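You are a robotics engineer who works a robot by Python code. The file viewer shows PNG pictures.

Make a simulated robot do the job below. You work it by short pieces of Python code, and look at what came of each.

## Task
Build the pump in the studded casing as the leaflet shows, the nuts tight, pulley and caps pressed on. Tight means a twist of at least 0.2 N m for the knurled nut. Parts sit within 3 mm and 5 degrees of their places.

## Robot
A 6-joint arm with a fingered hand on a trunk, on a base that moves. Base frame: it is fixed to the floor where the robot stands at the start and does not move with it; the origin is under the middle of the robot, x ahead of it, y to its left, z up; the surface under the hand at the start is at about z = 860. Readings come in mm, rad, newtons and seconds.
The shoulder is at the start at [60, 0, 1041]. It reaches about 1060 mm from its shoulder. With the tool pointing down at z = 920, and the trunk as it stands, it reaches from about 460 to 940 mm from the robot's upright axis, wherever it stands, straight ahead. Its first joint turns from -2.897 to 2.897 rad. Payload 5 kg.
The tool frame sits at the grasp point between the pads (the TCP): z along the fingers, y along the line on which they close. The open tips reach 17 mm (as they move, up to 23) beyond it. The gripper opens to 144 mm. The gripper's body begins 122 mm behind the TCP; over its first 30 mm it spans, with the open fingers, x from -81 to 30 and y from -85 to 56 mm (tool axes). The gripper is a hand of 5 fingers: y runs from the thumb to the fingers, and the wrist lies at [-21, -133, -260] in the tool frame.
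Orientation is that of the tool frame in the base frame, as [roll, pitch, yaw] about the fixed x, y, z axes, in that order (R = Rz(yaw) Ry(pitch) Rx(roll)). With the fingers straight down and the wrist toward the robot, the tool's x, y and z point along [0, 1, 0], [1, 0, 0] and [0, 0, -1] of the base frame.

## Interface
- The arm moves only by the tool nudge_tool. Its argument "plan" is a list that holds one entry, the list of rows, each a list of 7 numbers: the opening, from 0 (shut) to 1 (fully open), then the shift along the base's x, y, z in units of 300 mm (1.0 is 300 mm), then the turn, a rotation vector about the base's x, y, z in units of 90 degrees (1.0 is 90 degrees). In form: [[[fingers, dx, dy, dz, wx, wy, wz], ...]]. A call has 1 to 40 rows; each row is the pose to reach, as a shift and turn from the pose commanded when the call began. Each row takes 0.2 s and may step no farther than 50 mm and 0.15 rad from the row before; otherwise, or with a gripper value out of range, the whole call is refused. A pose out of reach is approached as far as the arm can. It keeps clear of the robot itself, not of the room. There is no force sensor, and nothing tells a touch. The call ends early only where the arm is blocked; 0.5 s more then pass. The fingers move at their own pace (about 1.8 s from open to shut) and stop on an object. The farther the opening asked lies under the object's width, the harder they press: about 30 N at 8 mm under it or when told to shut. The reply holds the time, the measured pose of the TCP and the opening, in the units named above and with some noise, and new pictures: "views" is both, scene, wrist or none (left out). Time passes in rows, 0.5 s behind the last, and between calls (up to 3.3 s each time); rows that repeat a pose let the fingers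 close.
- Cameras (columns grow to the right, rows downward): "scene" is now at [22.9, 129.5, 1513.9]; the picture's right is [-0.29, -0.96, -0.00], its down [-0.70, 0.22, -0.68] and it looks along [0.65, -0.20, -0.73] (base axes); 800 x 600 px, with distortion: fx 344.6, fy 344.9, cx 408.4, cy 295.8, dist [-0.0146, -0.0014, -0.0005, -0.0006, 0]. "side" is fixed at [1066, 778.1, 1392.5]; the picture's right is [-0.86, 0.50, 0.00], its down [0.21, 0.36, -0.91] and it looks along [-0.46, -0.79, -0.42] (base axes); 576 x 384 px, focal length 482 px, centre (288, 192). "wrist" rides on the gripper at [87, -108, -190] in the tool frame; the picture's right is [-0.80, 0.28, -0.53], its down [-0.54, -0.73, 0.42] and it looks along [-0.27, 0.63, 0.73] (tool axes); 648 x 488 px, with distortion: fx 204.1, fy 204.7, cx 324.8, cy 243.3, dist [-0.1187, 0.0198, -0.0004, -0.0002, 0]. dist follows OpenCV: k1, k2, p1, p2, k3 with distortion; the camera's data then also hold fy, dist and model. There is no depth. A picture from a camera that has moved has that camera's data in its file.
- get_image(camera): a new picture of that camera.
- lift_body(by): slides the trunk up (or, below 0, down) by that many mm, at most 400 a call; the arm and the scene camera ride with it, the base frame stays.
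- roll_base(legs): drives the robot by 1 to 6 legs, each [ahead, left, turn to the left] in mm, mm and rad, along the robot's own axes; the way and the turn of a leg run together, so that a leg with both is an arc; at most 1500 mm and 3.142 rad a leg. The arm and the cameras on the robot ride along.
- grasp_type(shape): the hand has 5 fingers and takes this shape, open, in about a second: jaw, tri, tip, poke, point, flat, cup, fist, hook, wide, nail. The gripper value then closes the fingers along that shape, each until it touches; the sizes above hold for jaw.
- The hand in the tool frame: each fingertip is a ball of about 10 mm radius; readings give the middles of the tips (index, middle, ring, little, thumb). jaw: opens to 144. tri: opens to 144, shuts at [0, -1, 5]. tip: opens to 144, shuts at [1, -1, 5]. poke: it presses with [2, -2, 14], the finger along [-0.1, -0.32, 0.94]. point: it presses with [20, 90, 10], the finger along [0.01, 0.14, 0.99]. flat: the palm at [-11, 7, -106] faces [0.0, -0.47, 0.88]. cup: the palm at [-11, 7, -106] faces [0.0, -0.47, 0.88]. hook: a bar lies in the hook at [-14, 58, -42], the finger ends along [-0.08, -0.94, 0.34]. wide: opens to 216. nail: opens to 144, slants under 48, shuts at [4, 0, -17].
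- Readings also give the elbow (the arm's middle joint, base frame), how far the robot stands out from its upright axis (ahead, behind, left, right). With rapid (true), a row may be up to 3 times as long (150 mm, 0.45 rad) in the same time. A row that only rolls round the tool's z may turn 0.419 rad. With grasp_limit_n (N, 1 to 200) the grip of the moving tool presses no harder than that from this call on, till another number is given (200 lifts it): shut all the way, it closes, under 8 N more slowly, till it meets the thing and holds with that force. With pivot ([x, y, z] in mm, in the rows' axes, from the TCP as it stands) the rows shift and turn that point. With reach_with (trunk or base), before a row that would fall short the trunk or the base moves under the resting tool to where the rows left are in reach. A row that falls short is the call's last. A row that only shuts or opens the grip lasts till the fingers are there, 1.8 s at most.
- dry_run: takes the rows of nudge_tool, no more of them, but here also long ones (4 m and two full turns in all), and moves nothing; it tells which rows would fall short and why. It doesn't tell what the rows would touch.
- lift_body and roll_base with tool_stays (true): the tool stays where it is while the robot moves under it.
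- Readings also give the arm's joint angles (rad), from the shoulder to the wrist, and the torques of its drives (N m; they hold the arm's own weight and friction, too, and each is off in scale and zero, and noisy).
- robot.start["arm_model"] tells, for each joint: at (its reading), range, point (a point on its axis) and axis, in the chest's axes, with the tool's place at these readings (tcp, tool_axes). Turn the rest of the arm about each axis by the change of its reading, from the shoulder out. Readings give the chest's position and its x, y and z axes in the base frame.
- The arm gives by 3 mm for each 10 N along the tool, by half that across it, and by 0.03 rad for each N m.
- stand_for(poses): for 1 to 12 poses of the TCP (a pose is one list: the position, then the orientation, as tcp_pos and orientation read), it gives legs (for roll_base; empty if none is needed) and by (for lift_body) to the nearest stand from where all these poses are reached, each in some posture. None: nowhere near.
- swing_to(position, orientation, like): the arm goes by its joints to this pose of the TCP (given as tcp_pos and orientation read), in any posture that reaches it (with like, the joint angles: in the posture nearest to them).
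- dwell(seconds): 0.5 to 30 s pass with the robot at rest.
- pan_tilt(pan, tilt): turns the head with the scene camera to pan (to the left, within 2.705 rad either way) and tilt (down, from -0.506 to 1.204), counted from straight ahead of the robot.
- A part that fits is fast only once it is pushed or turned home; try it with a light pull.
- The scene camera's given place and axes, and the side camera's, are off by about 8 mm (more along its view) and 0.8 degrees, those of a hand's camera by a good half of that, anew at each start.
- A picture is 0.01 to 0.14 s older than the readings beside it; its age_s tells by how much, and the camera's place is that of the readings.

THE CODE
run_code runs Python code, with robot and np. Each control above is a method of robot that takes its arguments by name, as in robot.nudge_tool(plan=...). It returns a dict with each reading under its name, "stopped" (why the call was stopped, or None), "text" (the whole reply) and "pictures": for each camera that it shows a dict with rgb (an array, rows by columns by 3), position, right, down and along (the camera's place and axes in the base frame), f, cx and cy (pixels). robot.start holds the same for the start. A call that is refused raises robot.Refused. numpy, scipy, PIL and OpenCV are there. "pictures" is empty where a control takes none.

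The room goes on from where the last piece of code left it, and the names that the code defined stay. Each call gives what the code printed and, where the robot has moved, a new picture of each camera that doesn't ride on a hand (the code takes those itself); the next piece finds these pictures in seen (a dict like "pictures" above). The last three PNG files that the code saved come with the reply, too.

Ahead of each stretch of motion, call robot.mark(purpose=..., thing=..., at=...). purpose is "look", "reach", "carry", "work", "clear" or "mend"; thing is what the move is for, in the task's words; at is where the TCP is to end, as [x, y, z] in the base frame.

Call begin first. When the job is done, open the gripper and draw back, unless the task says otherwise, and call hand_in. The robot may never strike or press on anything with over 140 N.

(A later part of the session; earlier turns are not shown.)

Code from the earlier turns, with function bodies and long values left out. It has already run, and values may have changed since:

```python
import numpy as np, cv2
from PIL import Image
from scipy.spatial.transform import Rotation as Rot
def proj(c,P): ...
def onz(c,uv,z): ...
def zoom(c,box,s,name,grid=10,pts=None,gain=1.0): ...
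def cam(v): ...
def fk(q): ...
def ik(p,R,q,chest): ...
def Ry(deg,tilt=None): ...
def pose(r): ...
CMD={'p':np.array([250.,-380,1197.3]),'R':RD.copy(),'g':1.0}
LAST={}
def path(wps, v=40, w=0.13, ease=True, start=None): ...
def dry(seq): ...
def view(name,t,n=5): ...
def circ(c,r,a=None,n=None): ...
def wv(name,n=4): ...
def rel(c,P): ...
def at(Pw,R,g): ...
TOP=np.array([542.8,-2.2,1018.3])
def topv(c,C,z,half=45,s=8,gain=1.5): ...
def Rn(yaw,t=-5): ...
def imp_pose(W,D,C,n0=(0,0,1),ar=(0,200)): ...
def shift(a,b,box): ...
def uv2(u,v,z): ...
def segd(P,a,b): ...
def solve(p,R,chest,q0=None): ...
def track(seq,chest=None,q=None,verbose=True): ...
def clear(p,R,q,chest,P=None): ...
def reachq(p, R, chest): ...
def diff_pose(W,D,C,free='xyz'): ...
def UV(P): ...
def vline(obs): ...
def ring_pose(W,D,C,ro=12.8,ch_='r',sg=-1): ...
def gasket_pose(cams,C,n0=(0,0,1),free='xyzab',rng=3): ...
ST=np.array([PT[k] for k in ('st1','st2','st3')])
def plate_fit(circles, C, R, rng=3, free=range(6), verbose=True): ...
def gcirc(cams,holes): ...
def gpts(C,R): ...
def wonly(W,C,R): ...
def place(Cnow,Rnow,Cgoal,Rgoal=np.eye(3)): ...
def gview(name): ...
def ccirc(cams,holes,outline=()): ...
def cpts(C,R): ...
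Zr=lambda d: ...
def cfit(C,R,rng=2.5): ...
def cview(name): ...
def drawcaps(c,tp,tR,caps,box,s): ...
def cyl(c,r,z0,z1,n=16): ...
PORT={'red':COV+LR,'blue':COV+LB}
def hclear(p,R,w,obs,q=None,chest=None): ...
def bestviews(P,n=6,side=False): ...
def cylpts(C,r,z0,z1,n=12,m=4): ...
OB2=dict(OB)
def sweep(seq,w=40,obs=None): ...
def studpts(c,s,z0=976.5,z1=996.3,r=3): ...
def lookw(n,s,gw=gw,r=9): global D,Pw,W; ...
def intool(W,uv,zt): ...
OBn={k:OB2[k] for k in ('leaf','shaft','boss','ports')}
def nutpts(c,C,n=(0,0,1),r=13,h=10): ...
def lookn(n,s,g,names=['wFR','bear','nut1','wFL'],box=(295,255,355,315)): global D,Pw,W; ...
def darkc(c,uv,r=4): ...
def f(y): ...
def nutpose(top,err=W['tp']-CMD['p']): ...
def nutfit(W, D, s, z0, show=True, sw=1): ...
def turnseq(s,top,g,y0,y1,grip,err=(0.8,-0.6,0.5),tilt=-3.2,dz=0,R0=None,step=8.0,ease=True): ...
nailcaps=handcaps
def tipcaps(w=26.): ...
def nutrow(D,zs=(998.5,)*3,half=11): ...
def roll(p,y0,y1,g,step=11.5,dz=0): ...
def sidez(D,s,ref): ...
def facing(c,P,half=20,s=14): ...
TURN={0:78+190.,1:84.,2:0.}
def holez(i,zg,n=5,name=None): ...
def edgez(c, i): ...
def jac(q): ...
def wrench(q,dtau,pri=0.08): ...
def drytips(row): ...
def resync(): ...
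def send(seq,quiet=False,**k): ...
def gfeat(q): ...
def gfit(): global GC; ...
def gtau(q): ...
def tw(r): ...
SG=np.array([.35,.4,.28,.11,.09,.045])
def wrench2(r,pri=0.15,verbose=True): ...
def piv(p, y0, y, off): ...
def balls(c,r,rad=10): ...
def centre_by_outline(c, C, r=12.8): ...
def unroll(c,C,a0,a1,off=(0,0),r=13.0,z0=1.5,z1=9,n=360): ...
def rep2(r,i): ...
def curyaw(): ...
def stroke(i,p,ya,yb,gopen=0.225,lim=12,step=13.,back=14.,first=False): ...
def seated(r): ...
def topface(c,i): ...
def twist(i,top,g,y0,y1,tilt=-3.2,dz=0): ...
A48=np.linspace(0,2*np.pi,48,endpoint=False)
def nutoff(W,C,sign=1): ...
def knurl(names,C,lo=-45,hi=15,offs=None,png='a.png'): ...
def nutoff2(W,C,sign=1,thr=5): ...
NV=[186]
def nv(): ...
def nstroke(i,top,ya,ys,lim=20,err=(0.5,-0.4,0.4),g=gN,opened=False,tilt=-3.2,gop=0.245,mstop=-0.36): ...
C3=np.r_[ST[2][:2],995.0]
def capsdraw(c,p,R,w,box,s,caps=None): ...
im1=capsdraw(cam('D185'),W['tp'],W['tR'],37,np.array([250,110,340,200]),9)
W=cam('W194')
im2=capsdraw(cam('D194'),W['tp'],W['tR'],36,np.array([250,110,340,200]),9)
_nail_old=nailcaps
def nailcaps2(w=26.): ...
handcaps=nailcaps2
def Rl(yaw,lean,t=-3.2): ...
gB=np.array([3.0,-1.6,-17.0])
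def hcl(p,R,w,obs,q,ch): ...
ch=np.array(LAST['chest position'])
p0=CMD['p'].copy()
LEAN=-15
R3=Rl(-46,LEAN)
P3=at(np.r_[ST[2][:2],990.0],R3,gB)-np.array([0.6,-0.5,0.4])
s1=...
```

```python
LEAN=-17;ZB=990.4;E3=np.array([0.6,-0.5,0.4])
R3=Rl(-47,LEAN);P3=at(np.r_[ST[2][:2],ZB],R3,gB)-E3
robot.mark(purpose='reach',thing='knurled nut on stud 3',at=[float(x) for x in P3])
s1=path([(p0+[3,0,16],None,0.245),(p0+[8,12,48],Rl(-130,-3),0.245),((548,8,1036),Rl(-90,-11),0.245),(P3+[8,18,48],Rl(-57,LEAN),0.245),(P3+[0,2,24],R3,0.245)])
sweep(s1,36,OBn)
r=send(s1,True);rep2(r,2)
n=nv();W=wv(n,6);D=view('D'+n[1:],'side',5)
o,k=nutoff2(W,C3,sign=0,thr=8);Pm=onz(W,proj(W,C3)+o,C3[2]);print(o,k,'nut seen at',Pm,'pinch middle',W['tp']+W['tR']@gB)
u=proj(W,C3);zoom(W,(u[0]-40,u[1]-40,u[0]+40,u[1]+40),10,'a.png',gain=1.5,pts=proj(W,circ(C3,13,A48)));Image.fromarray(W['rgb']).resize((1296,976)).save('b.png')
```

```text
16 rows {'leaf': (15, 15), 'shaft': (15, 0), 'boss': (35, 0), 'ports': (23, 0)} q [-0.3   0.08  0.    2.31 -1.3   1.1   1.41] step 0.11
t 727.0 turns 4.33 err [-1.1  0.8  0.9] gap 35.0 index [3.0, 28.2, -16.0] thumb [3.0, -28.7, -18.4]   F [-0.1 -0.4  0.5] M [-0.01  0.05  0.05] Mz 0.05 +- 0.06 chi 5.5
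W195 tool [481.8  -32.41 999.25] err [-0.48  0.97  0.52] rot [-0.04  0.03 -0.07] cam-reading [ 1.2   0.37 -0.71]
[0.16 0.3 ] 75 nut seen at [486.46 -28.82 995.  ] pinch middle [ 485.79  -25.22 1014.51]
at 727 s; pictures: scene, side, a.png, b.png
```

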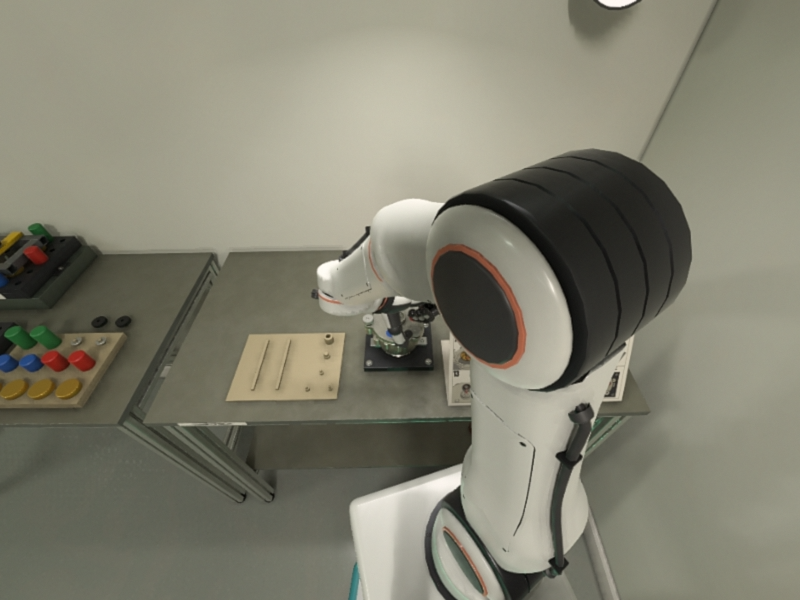

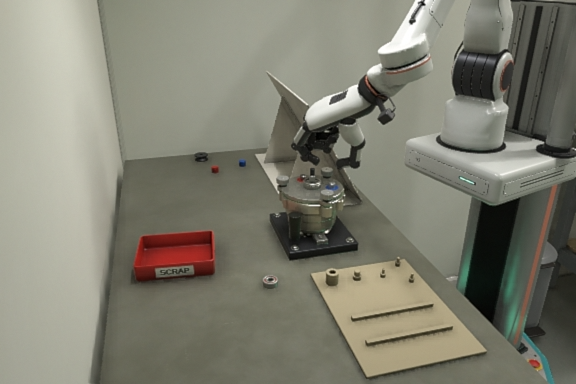

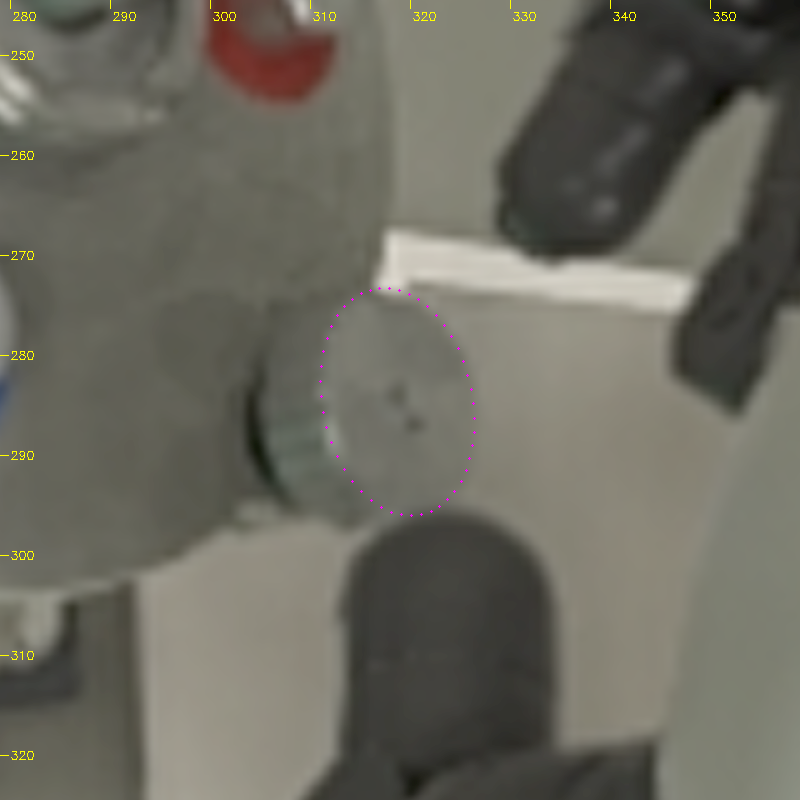

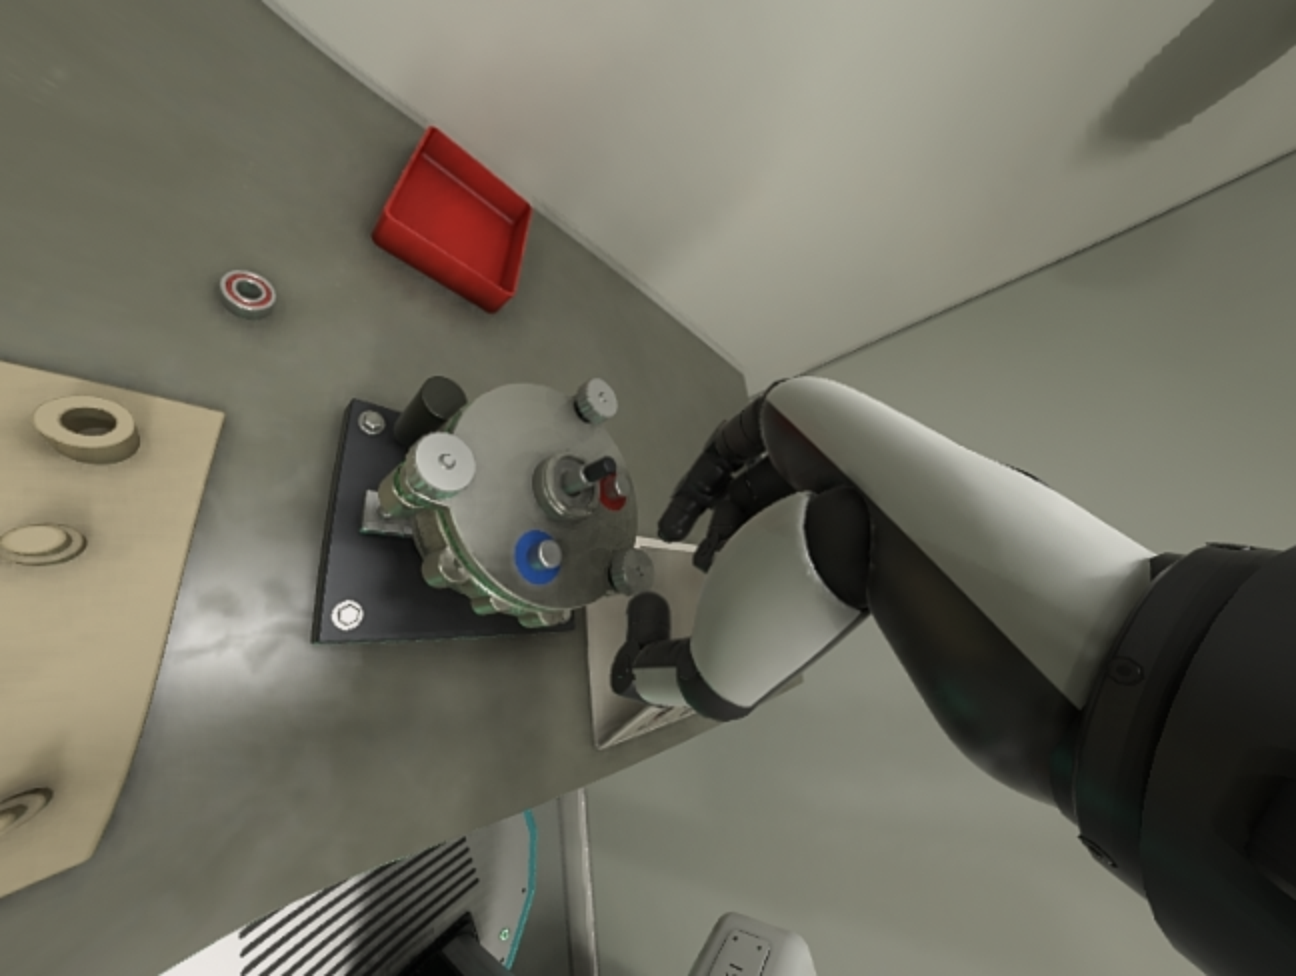

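```python
E3=np.array([-0.1,0.8,0.4]);S3=np.array([486.7,-28.7])
def pose3(y,zb=None): 
    R=Rl(y,LEAN);return at(np.r_[S3,ZB if zb is None else zb],R,gB)-E3,R
def arc3(y0,y1,g,step=8.0):
    n=max(1,int(np.ceil(abs(y1-y0)/step)));wt=np.ones(n+1);wt[0]=wt[-1]=0.5
    return [pose3(y0+(y1-y0)*f)+(g,) for f in np.cumsum(wt)/wt.sum()]
def rep3(r):
    w=rep2(r,2);print('   ',r['joint torques'],'lag',np.degrees(Rot.from_matrix(pose(r)[1]@CMD['R'].T).as_rotvec()).round(2));return w
r=send(path([(pose3(-47)[0],None,None)],v=10),True);w0=rep3(r);n0=nv();wv(n0,5)
if np.linalg.norm(w0[:3])<3.5:
    robot.mark(purpose='work',thing='knurled nut on stud 3: tighten',at=[float(x) for x in CMD['p']])
    r=send([(CMD['p'],CMD['R'],0.0)]*2,True,grasp_limit_n=20);rep3(r);n1=nv();wv(n1,4)
    r=send(arc3(-47,-69.5,0.0),True);TURN[2]+=22.5;w=rep3(r);n2=nv();wv(n2,4)
    knurl([n0,n1,n2],C3,lo=-45,hi=5)
```

```text
t 728.4 turns 4.33 err [-0.5 -1.6  2.8] gap 35.0 index [3.0, 28.2, -16.0] thumb [3.0, -28.7, -18.4]   F [ 0.5 -0.7  0.2] M [0.04 0.08 0.1 ] Mz 0.10 +- 0.06 chi 3.7
    [-0.43, -16.87, -0.41, -11.73, -1.72, 0.73, 0.1] lag [-0.04 -0.02 -0.13]
W196 tool [482.82 -38.06 976.53] err [-0.01 -1.38  1.79] rot [-0.05  0.04 -0.19] cam-reading [ 1.05  0.48 -1.95]
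t 730.2 turns 4.33 err [-0.9 -1.6  2.6] gap 19.1 index [3.2, 17.5, -16.2] thumb [3.1, -23.1, -18.3]   F [ 1.2 -0.8  0.7] M [-0.02  0.03  0.17] Mz 0.17 +- 0.06 chi 3.7
    [-0.79, -17.21, 0.02, -12.12, -2.06, 0.62, 0.11] lag [-0.04  0.14 -0.34]
W197 tool [482.44 -38.1  976.32] err [-0.39 -1.41  1.59] rot [-0.05  0.12 -0.32] cam-reading [ 1.08  0.41 -1.96]
t 731.5 turns 4.40 err [-0.1 -1.5 -0.1] gap 18.5 index [3.2, 17.5, -16.2] thumb [1.0, -23.8, -18.0]   F [-0.5  2.6 -0.7] M [ 0.13  0.1  -0.05] Mz -0.05 +- 0.06 chi 7.6
    [-1.02, -18.2, -0.13, -11.7, -0.96, 0.81, 0.11] lag [ 0.35 -0.28  0.17]
W198 tool [480.87 -35.16 974.99] err [ 0.49 -0.54  0.26] rot [ 0.37 -0.26  0.16] cam-reading [1.14 1.87 0.78]
W196 [1.06 0.  ] 59 az 84.5 amp 0.12 phase -2.4
W197 [ 1.29 -0.69] 47 az 84.4 amp 0.08 phase -2.6
W198 [ 0.59 -1.16] 45 az 62.1 amp 0.52 phase -0.3
at 732 s; pictures: scene, side, a.png, b.png
```

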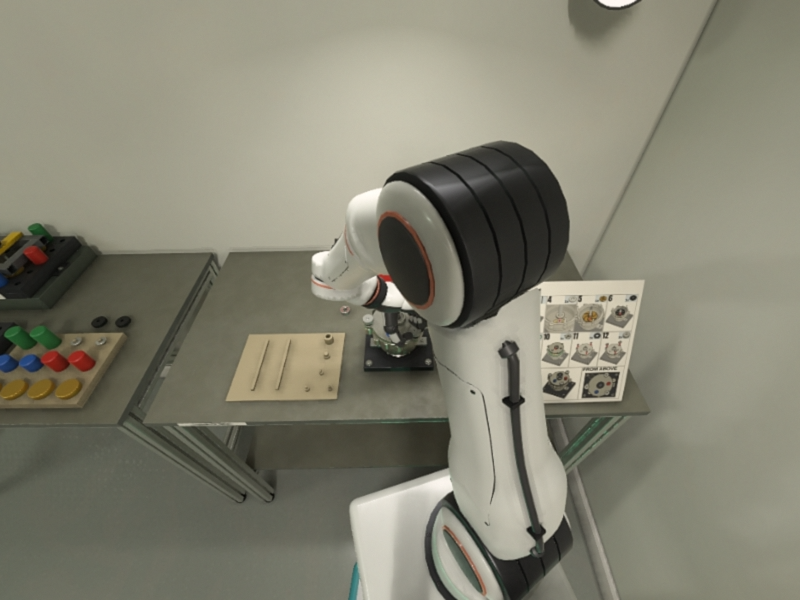

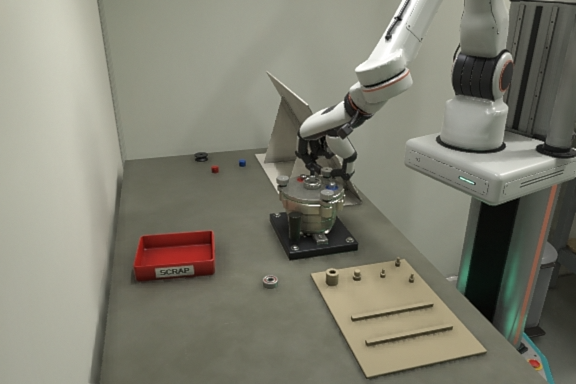

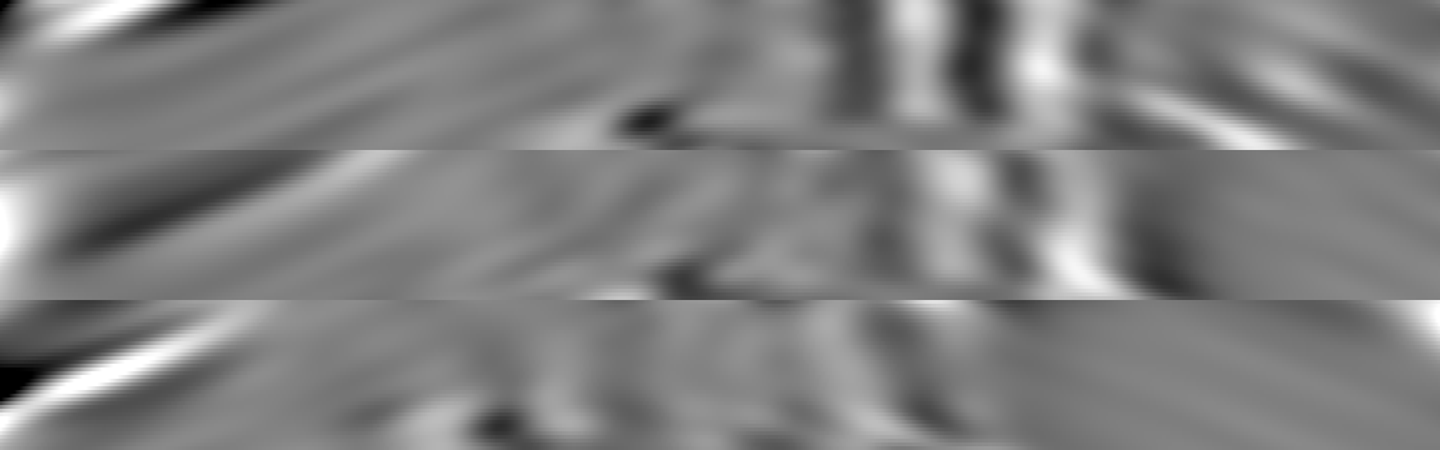

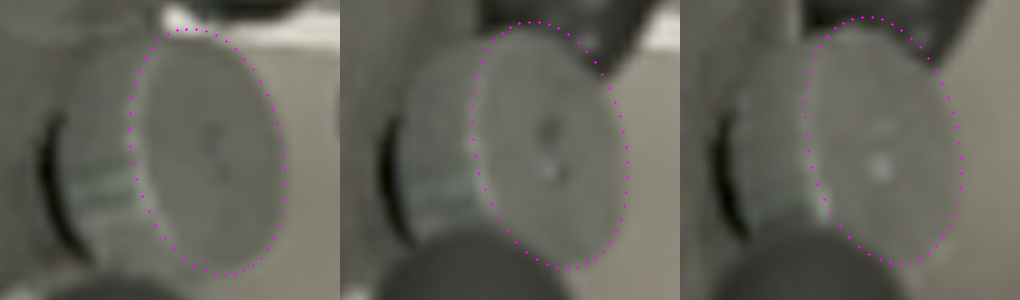

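```python
LOG3=[]
r=send(arc3(-69.5,-89,0.0),True);TURN[2]+=19.5;w=rep3(r);LOG3.append(('load',r));n3=nv();wv(n3,4)
r=send([(CMD['p'],CMD['R'],0.235)],True);w1=rep3(r);LOG3.append(('free',r));n4=nv();W=wv(n4,4)
def dwrench(ra,rb,pri=0.15):
    q=np.array(ra['joint angles']);dt=((np.array(ra['joint torques'])-gtau(q))-(np.array(rb['joint torques'])-gtau(np.array(rb['joint angles']))))[[0,1,3,4,5,6]];J=jac(q)
    S=SG*1.41;A=np.vstack([J/S[:,None],np.r_[0,0,0,1,0,0]/0.08,np.r_[0,0,0,0,1,0]/0.08]);b=np.r_[dt/S,0,0]
    w=np.linalg.lstsq(A,b,rcond=None)[0];C=np.linalg.inv(A.T@A);pr,Rr=pose(ra);d=(pr-(pr+Rr@gB))/1000
    print('  diff F',w[:3].round(1),'M',w[3:].round(2),'about the nut %.2f +- %.2f'%(w[5]+np.cross(d,w[:3])[2],np.sqrt(C[5,5])),'chi',round(np.linalg.norm(A@w-b),1));return w
dwrench(LOG3[-2][1],LOG3[-1][1]);print(SG)
knurl([n2,n3,n4],C3,lo=-30,hi=20)
Image.fromarray(W['rgb']).resize((1296,976)).save('c.png')
```

```text
t 732.8 turns 4.45 err [-0.3 -0.3  2. ] gap 19.1 index [3.2, 17.5, -16.2] thumb [1.3, -22.7, -18.8]   F [-0.3  2.8 -1.2] M [0.13 0.05 0.02] Mz 0.02 +- 0.06 chi 6.8
    [-0.96, -20.51, -0.07, -11.31, -0.91, 0.93, 0.04] lag [ 0.07 -0.21 -0.05]
W199 tool [479.31 -32.25 976.65] err [ 0.27 -0.07  1.92] rot [ 0.02 -0.19 -0.03] cam-reading [ 1.21  0.5  -0.11]
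t 734.2 turns 4.45 err [ 0.1 -0.5  1. ] gap 34.9 index [2.6, 28.6, -16.8] thumb [2.9, -28.6, -17.7]   F [-0.2  0.3  0.4] M [0.06 0.04 0.05] Mz 0.05 +- 0.06 chi 4.5
    [-0.26, -21.57, -0.15, -10.96, -1.67, 1.02, 0.11] lag [ 0.07 -0.15 -0.05]
W200 tool [479.64 -32.83 974.92] err [ 0.6  -0.65  0.19] rot [-0.   -0.15  0.01] cam-reading [ 1.09 -0.27 -1.56]
  diff F [-0.1  2.6 -1.6] M [ 0.01  0.02 -0.02] about the nut -0.04 +- 0.08 chi 1.7
[0.35 0.4  0.28 0.11 0.09 0.04]
W198 [ 0.59 -1.16] 45 az 62.1 amp 0.28 phase 0.7
W199 [-0.1  -0.87] 6 az 42.6 amp 0.78 phase -5.6
W200 [ 2.57 -0.65] 31 az 42.4 amp 0.54 phase 4.0
at 734 s; pictures: scene, side, a.png, b.png, c.png
```

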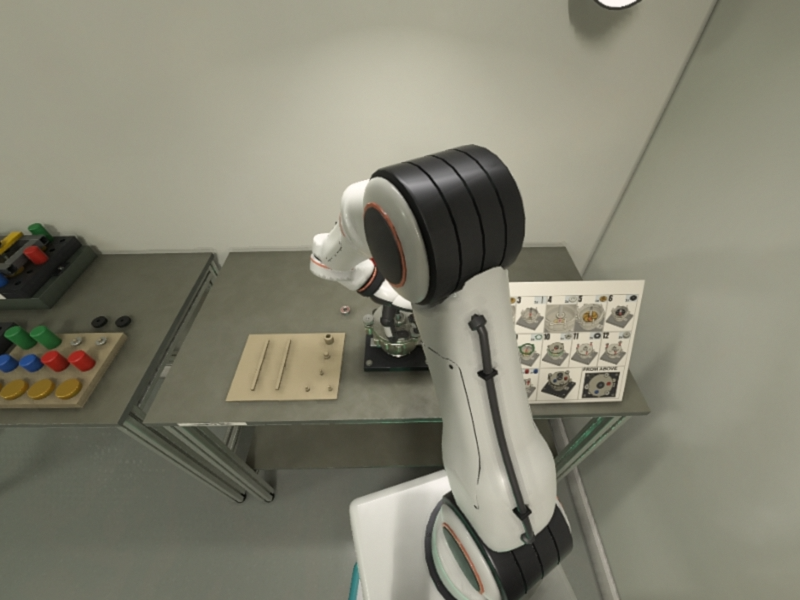

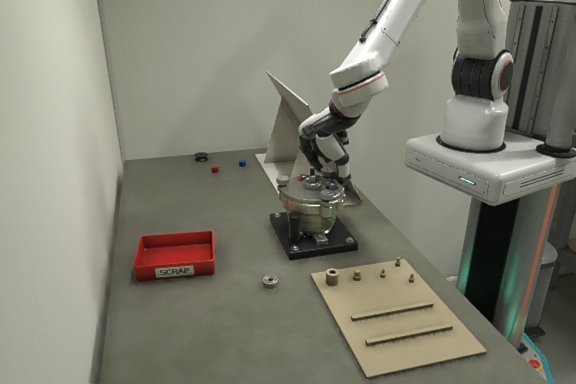

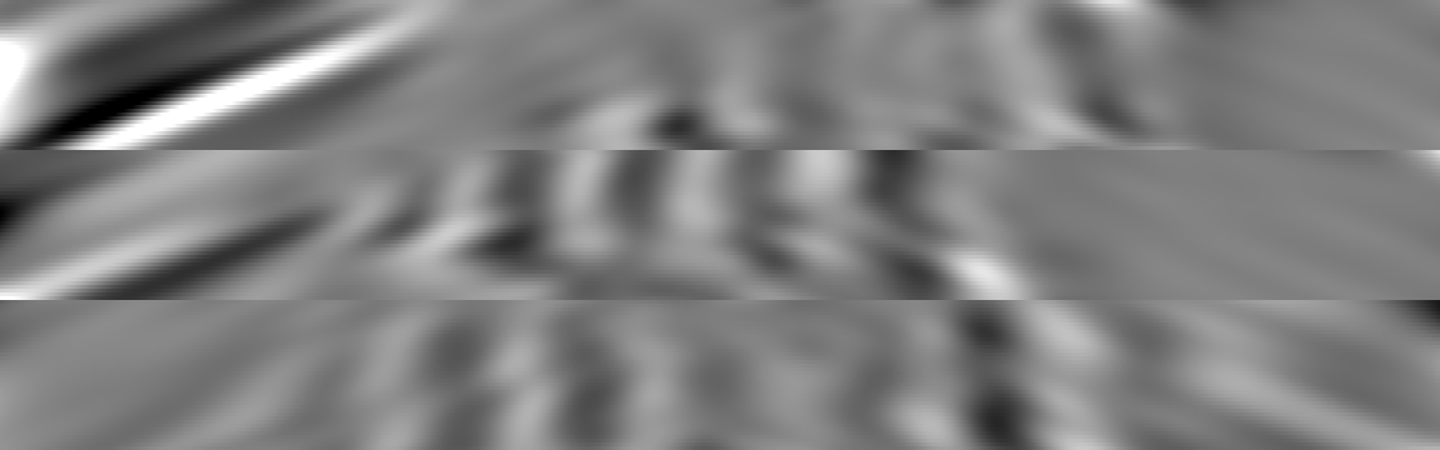

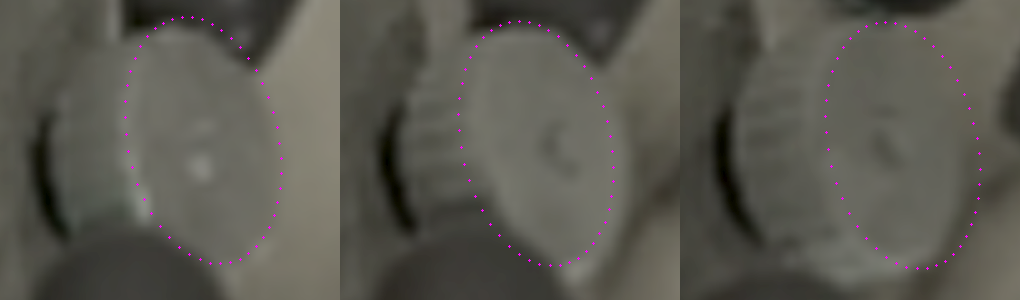

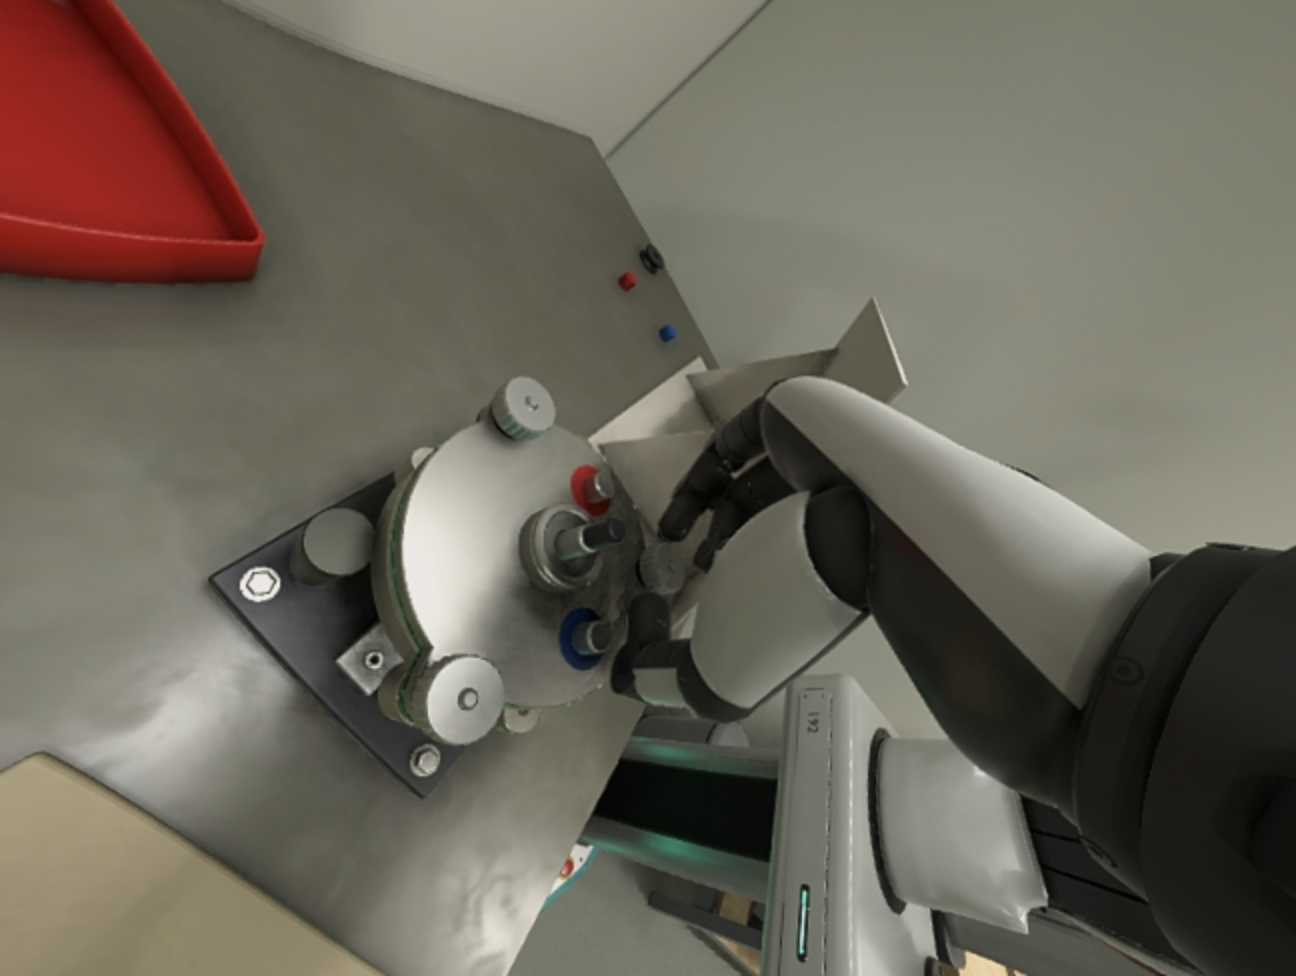

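```python
E3=np.array([0.2,-0.1,1.0]);FREE3=LOG3[-1][1]
def stroke3(opened=False,lim=20,ya=-47,yb=-89):
    seq=([] if opened else [(CMD['p'],CMD['R'],0.235)])+arc3(yb,ya,0.235,8.4)
    seq+=[(seq[-1][0],seq[-1][1],0.0)]*2+arc3(ya,yb,0.0,8.4)
    r=send(seq,True,grasp_limit_n=lim);TURN[2]+=ya-yb;rep3(r);LOG3.append(('load',r));return dwrench(r,FREE3)
for k in range(3):
    w=stroke3(opened=(k==0));n=nv();wv(n,3)
    if w[5]<-0.3 or np.linalg.norm(w[:3])>7: break
knurl(['W%d'%j for j in range(NV[0]-k-1,NV[0])],C3,lo=-30,hi=20)
```

```text
t 738.5 turns 4.57 err [ 0.9 -0.6 -0.1] gap 17.6 index [4.1, 17.0, -17.2] thumb [1.2, -21.2, -17.8]   F [-0.8  3.8  1.8] M [-0.02  0.04 -0.09] Mz -0.09 +- 0.06 chi 6.0
    [-1.61, -21.7, 0.01, -11.65, -0.95, 1.33, 0.13] lag [ 0.07 -0.21  0.07]
  diff F [-0.6  3.4  1.4] M [-0.01  0.01 -0.16] about the nut -0.19 +- 0.09 chi 1.1
W201 tool [480.25 -31.9  974.1 ] err [ 1.5  -0.62 -0.03] rot [ 0.04 -0.14  0.06] cam-reading [ 1.29 -0.    0.2 ]
t 744.1 turns 4.68 err [ 1.4 -0.8  0.9] gap 13.1 index [3.9, 15.3, -16.8] thumb [1.0, -20.5, -18.1]   F [-3.6  3.1  1.8] M [ 0.01  0.03 -0.23] Mz -0.23 +- 0.06 chi 5.2
    [-0.91, -21.41, 0.01, -10.15, -0.56, 2.02, 0.1] lag [ 0.19 -0.38  0.09]
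  diff F [-3.3  2.7  1.4] M [ 0.    0.01 -0.3 ] about the nut -0.33 +- 0.08 chi 0.4
W202 tool [480.19 -32.23 974.69] err [ 1.45 -0.95  0.56] rot [ 0.17 -0.34  0.17] cam-reading [ 0.17 -0.26 -0.62]
t 749.4 turns 4.80 err [ 6.3 -0.8  1. ] gap 12.4 index [5.4, 13.8, -16.5] thumb [2.2, -20.2, -18.6]   F [-12.7   2.8   4.5] M [-0.03  0.02 -0.36] Mz -0.36 +- 0.06 chi 5.4
    [-0.39, -20.83, 0.17, -6.34, 0.5, 4.26, -0.27] lag [ 0.29 -0.2   0.8 ]
  diff F [-12.4   2.3   4.2] M [-0.    0.01 -0.43] about the nut -0.49 +- 0.08 chi 0.5
W203 tool [485.15 -31.95 975.25] err [ 6.41 -0.67  1.12] rot [ 0.26 -0.2   0.72] cam-reading [0.29 0.3  0.31]
W201 [2.1  0.36] 23 az 42.5 amp 0.92 phase 0.6
W202 [1.81 1.36] 27 az 42.6 amp 1.20 phase -0.5
W203 [1.46 0.44] 21 az 42.0 amp 0.57 phase 0.2
at 749 s; pictures: scene, side, a.png, b.png
```

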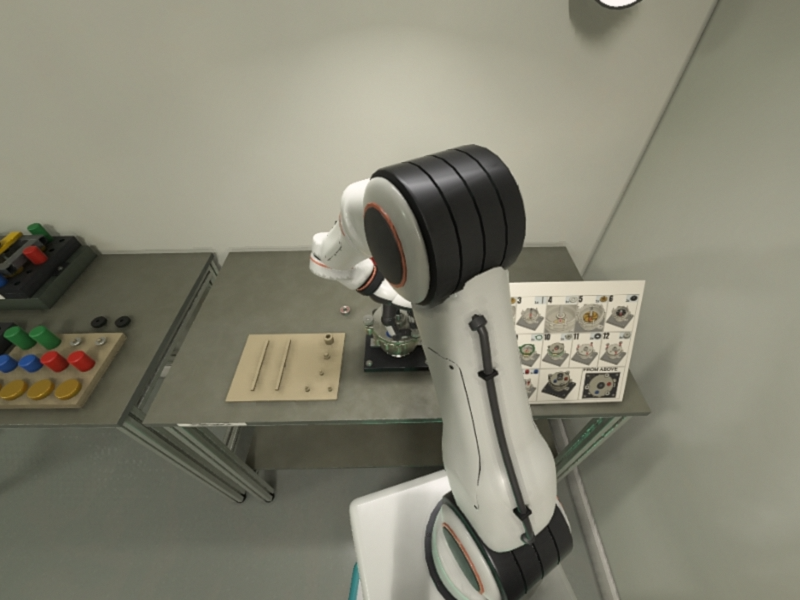

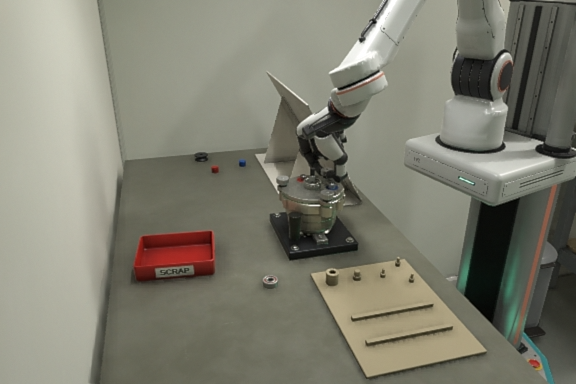

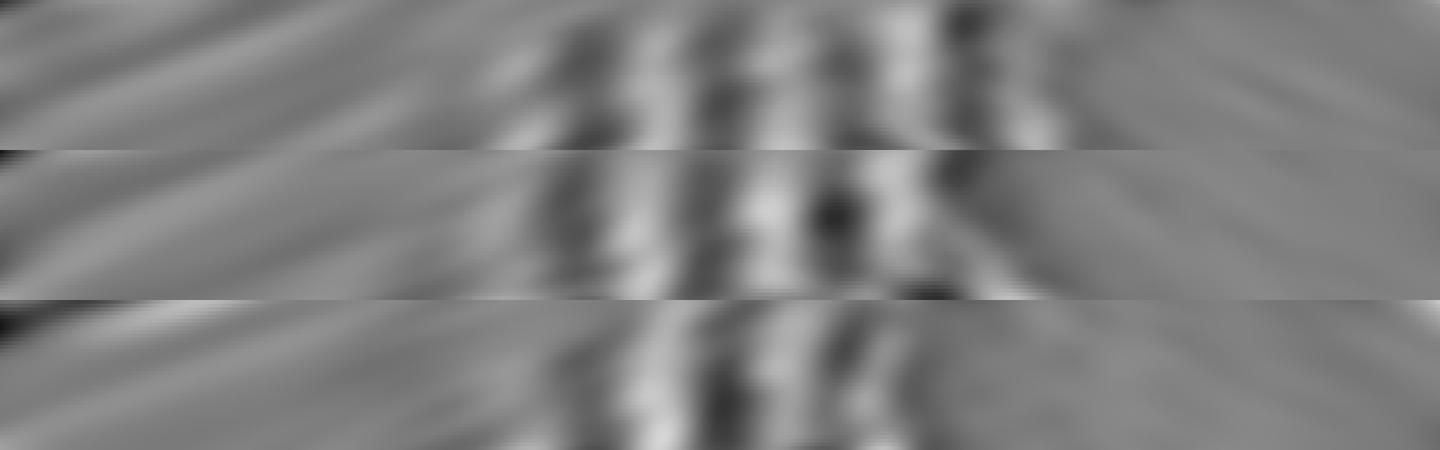

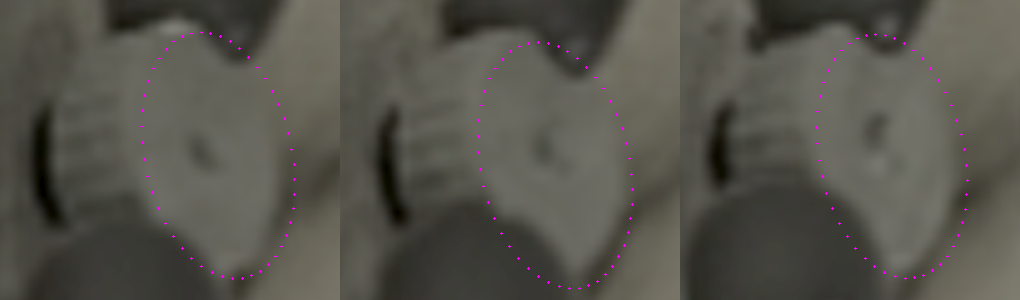

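```python
D=view('D203','side',6)
PB=np.r_[PORT['blue'][:2],987.]
ims=[]
for n in ('W200','W202','W203'):
    W=cam(n);print(n,'blue port in tool',rel(W,PB).round(1));ims.append(zoom(W,(275,285,345,365),7,None,gain=1.8,pts=proj(W,circ(PB,6,A48))))
Image.fromarray(np.hstack(ims)).save('a.png')
u=proj(D,PB);zoom(D,(u[0]-30,u[1]-30,u[0]+30,u[1]+20),14,'b.png',gain=1.5)
S=view('S203','scene',4);u=proj(S,PB);zoom(S,(u[0]-25,u[1]-25,u[0]+35,u[1]+25),14,'c.png',gain=1.3)
```

```text
W200 blue port in tool [ 26.1 -54.6 -23.6]
W202 blue port in tool [ 25.7 -54.  -23.4]
W203 blue port in tool [ 21.6 -53.6 -21.6]
at 749 s; pictures: a.png, b.png, c.png
```

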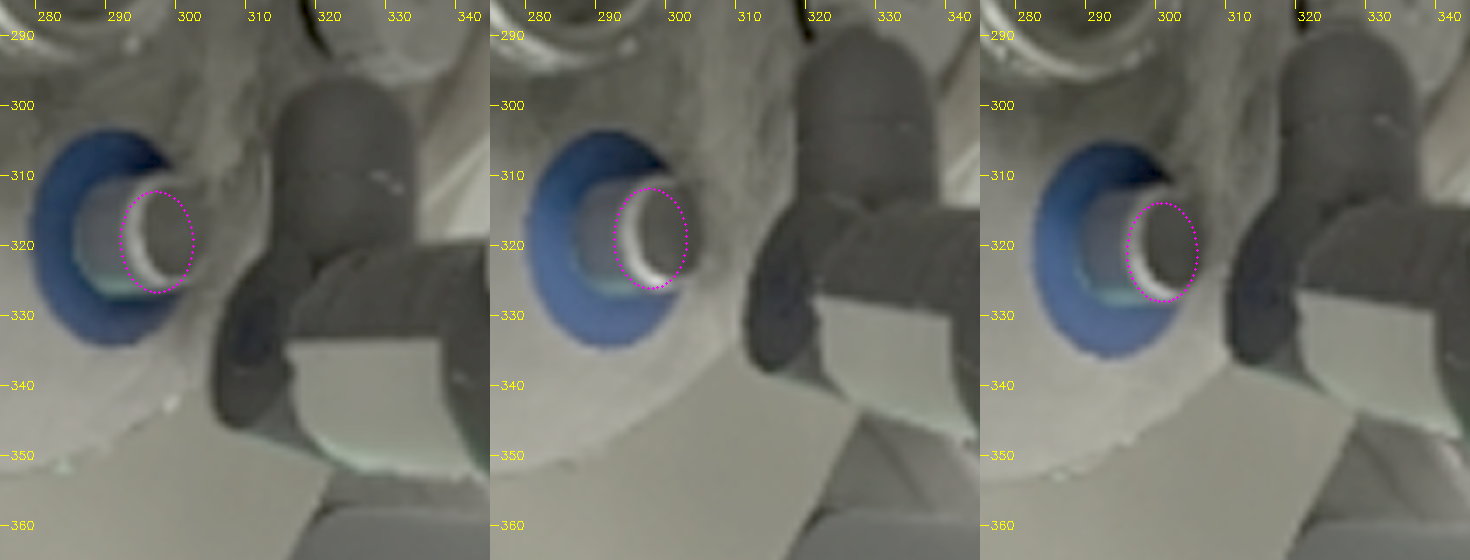

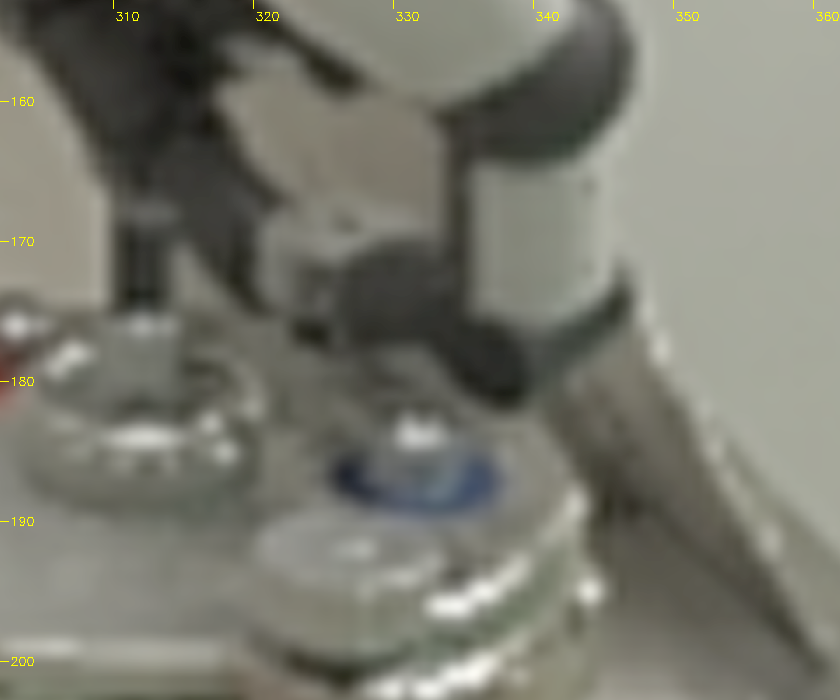

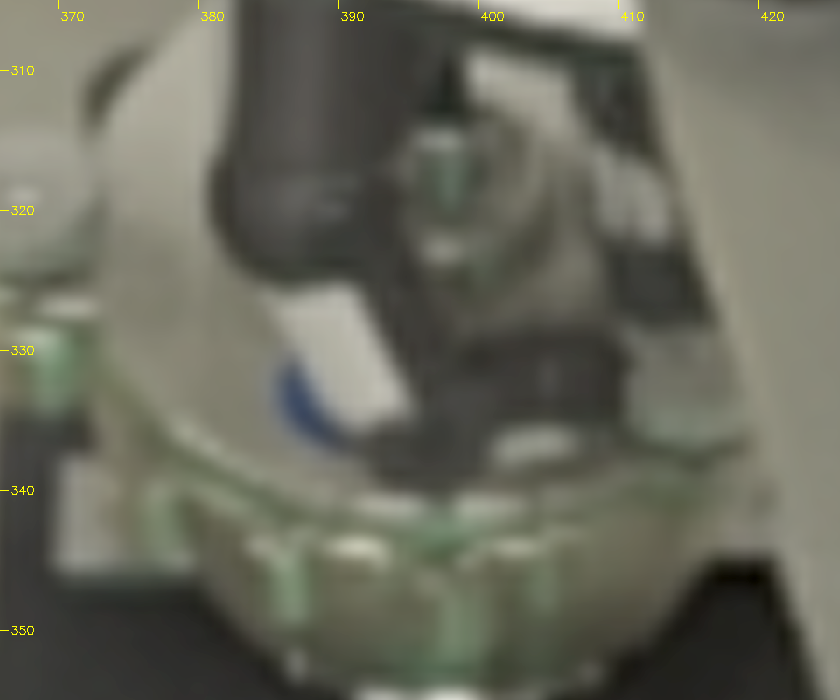

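```python
r=send([(CMD['p'],CMD['R'],0.24)],True);rep3(r);LOG3.append(('free',r));FREE3b=r;na=nv();wv(na,6)
E3=np.array([0.6,-0.3,0.4])
seq=arc3(-89,-60,0.235,8.4);r=send(seq,True);rep3(r);F60=r;nb=nv();wv(nb,6)
r=send([(CMD['p'],CMD['R'],0.0)]*2,True,grasp_limit_n=22);rep3(r);names=[na,nb]
for y0,y1 in((-60,-74),(-74,-87)):
    r=send(arc3(y0,y1,0.0,7.5),True);TURN[2]+=y0-y1;rep3(r);w=dwrench(r,FREE3b);dwrench(r,F60);names.append(nv());wv(names[-1],6)
    if np.linalg.norm(w[:3])>7: break
knurl(names,C3,lo=-30,hi=20)
```

```text
t 750.9 turns 4.80 err [ 1.9 -0.1  1.7] gap 35.5 index [3.5, 27.9, -15.6] thumb [1.8, -29.1, -18.3]   F [-0.5  0.5  0.8] M [0.03 0.04 0.09] Mz 0.09 +- 0.06 chi 5.1
    [-0.46, -21.39, -0.09, -11.06, -1.71, 1.08, 0.06] lag [ 0.18 -0.15 -0.02]
W204 tool [480.37 -31.56 975.63] err [ 1.63 -0.28  1.5 ] rot [ 0.14 -0.15  0.01] cam-reading [-0.47 -0.32 -0.35]
t 753.0 turns 4.80 err [ 1.5 -0.9  1.8] gap 34.5 index [2.9, 27.9, -15.7] thumb [1.8, -28.5, -17.5]   F [-0.3 -0.6  0.8] M [0.12 0.13 0.08] Mz 0.08 +- 0.06 chi 6.9
    [-0.08, -17.69, -0.09, -11.71, -1.69, 0.98, 0.02] lag [ 0.09 -0.13 -0.04]
W205 tool [481.75 -35.37 976.31] err [ 1.14 -0.86  1.58] rot [ 0.07 -0.08 -0.11] cam-reading [-0.7   0.07 -0.38]
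t 754.7 turns 4.80 err [ 1.2 -1.3  1.6] gap 19.1 index [4.4, 17.8, -16.5] thumb [3.2, -23.3, -18.2]   F [0.4 1.2 1.5] M [0.   0.05 0.09] Mz 0.09 +- 0.06 chi 5.4
    [-1.28, -18.52, 0.0, -12.24, -1.81, 0.68, 0.13] lag [ 0.09 -0.13 -0.04]
t 755.8 turns 4.84 err [ 2.3 -0.8  1.6] gap 18.2 index [4.4, 17.8, -16.5] thumb [0.1, -22.8, -17.8]   F [-4.2  2.   0.8] M [ 0.    0.05 -0.13] Mz -0.13 +- 0.06 chi 7.4
    [-0.8, -18.6, -0.01, -9.92, -0.7, 1.89, 0.01] lag [-0.01  0.08  0.44]
  diff F [-3.6  1.6 -0.1] M [-0.01  0.02 -0.23] about the nut -0.26 +- 0.08 chi 1.6
  diff F [-3.6  2.   0. ] M [-0.01 -0.   -0.25] about the nut -0.28 +- 0.08 chi 0.7
W206 tool [481.81 -33.76 975.21] err [ 2.51 -0.76  0.48] rot [0.01 0.09 0.44] cam-reading [ 0.42  0.08 -2.18]
t 756.8 turns 4.88 err [ 4.9 -0.4  0.3] gap 18.3 index [4.4, 17.8, -16.5] thumb [3.3, -21.9, -17.5]   F [-9.2  4.1  1.2] M [ 0.01  0.03 -0.27] Mz -0.27 +- 0.06 chi 5.8
    [-1.08, -19.93, -0.06, -7.49, 0.55, 3.17, -0.18] lag [ 0.13 -0.03  0.51]
  diff F [-8.6  3.6  0.4] M [ 0.01  0.01 -0.38] about the nut -0.44 +- 0.09 chi 0.6
  diff F [-8.6  3.9  0.5] M [ 0.   -0.01 -0.39] about the nut -0.45 +- 0.09 chi 1.0
W207 tool [483.51 -31.9  975.41] err [ 5.07 -0.55  0.68] rot [ 0.07 -0.05  0.55] cam-reading [ 0.42 -0.21  0.82]
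W204 [ 1.62 -2.22] 22 az 42.4 amp 0.88 phase -2.2
W205 [ 1.22 -1.31] 69 az 71.5 amp 0.53 phase 3.4
W206 [-0.06 -1.82] 24 az 57.6 amp 0.22 phase 2.2
W207 [ 0.75 -2.03] 11 az 44.3 amp 1.26 phase -2.0
at 757 s; pictures: scene, side, a.png, b.png
```

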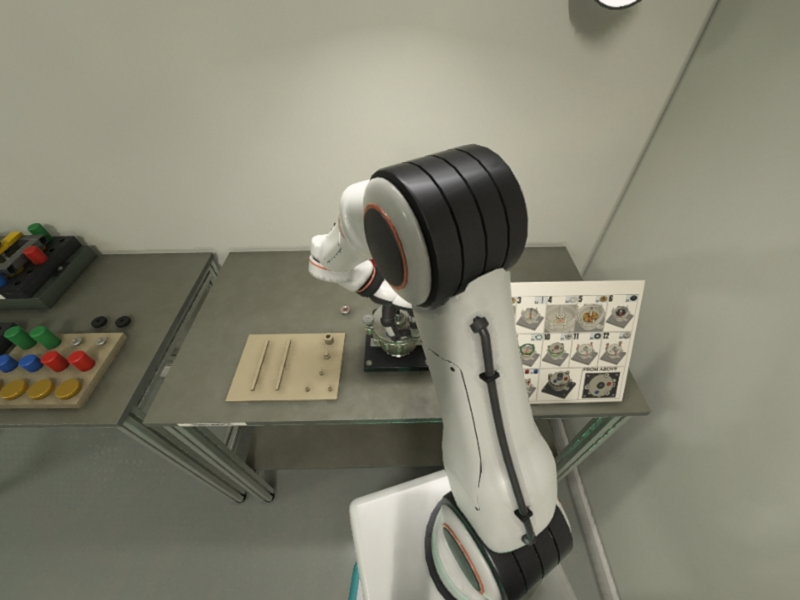

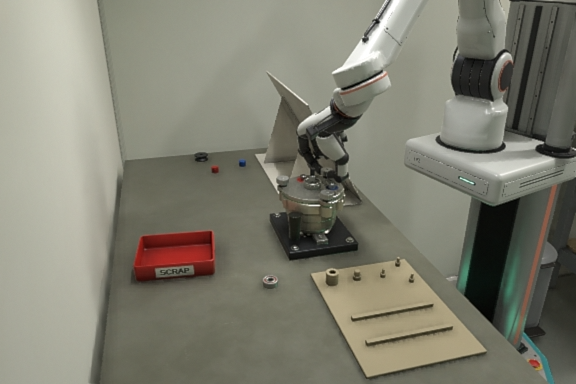

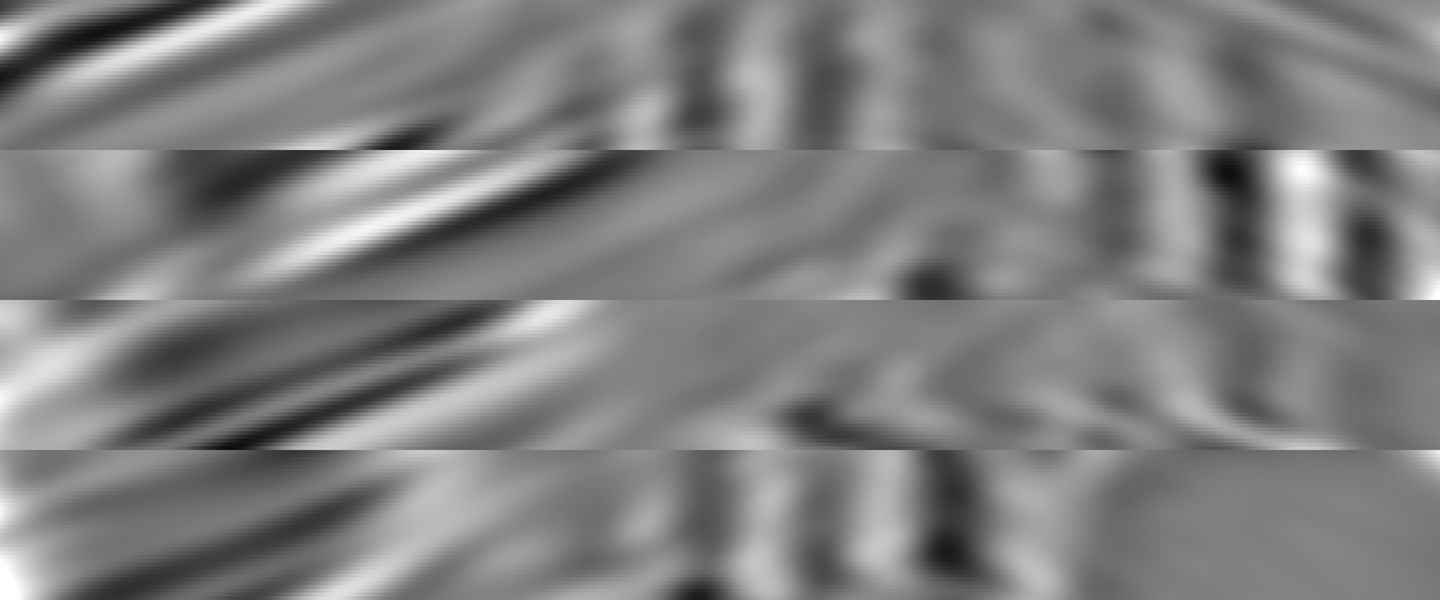

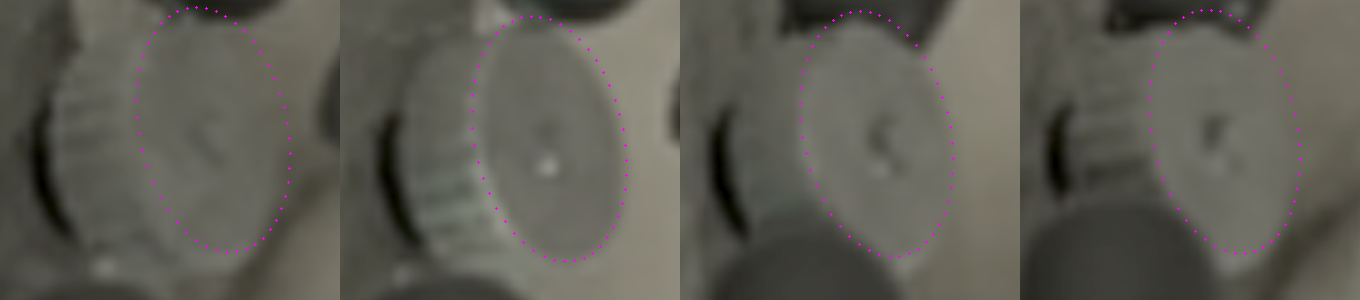

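```python
p0=CMD['p'].copy();C1=np.r_[ST[0][:2],994.4];S1=ST[0][:2]
ch=np.array(LAST['chest position']);q=np.array(LAST['joint angles'])
for y in (-85,-80,-70,-60,-50,-40):
    R=Rl(y,0);p=at(np.r_[S1,989.6],R,gB);q,e=ik(p,R,q,ch);print('  ',y,hcl(p,R,36,OBn,q,ch),q[4:].round(2),round(e,1))
R1=Rl(-50,0);P1=at(np.r_[S1,989.6],R1,gB)-np.array([0.6,-0.3,0.8])
s1=path([(p0+[-1,0,18],None,0.235),(p0+[2,14,40],Rl(-83,-14),0.24),((512,52,1020),Rl(-64,-6),0.245),(P1+[-4,-1,34],Rl(-52,-1),0.245),(P1+[0,0,22],R1,0.245)],start=(p0,CMD['R'],0.235))
sweep(s1,36,OB2);dry(s1)
D=cam('D203');print([onz(D,uv,863).round(0) for uv in ((311,273),(396,262),(486,351),(367,377))],onz(D,(332,281),866).round(0))
```

```text
-85 {'leaf': (119, 15), 'shaft': (8, 5), 'boss': (2, 4), 'ports': (27, 9)} [-1.11  1.41  1.91] 0.0
   -80 {'leaf': (114, 15), 'shaft': (13, 5), 'boss': (5, 4), 'ports': (26, 9)} [-1.13  1.35  1.9 ] 0.0
   -70 {'leaf': (105, 15), 'shaft': (15, 6), 'boss': (11, 4), 'ports': (27, 9)} [-1.18  1.22  1.87] 0.0
   -60 {'leaf': (99, 15), 'shaft': (10, 9), 'boss': (19, 4), 'ports': (30, 9)} [-1.23  1.08  1.85] 0.0
   -50 {'leaf': (97, 15), 'shaft': (6, 9), 'boss': (23, 9), 'ports': (33, 10)} [-1.29  0.93  1.82] 0.0
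   -40 {'leaf': (98, 15), 'shaft': (6, 9), 'boss': (23, 9), 'ports': (34, 10)} [-1.35  0.78  1.79] 0.0
8 rows {'leaf': (15, 0), 'shaft': (17, 3), 'boss': (32, 0), 'ports': (14, 0), 'cover': (15, 0), 'st1': (8, 7), 'st2': (55, 7), 'st3': (4, 0), 'tray': (216, 7), 'plate': (115, 0), 'casing': (16, 0)} q [-0.41  0.17  0.    2.2  -1.25  0.97  1.75] step 0.14
every row is in reach
fingertips at the last pose, as now bent (base frame): [[569.0, 55.0, 1012.0], [540.0, 63.0, 1078.0], [520.0, 50.0, 1087.0], [506.0, 40.0, 1094.0], [542.0, 85.0, 1011.0]]
[array([629., 129., 863.]), array([461., 184., 863.]), array([513., 443., 863.]), array([704., 390., 863.])] [612. 175. 866.]
at 757 s; pictures: scene, side
```

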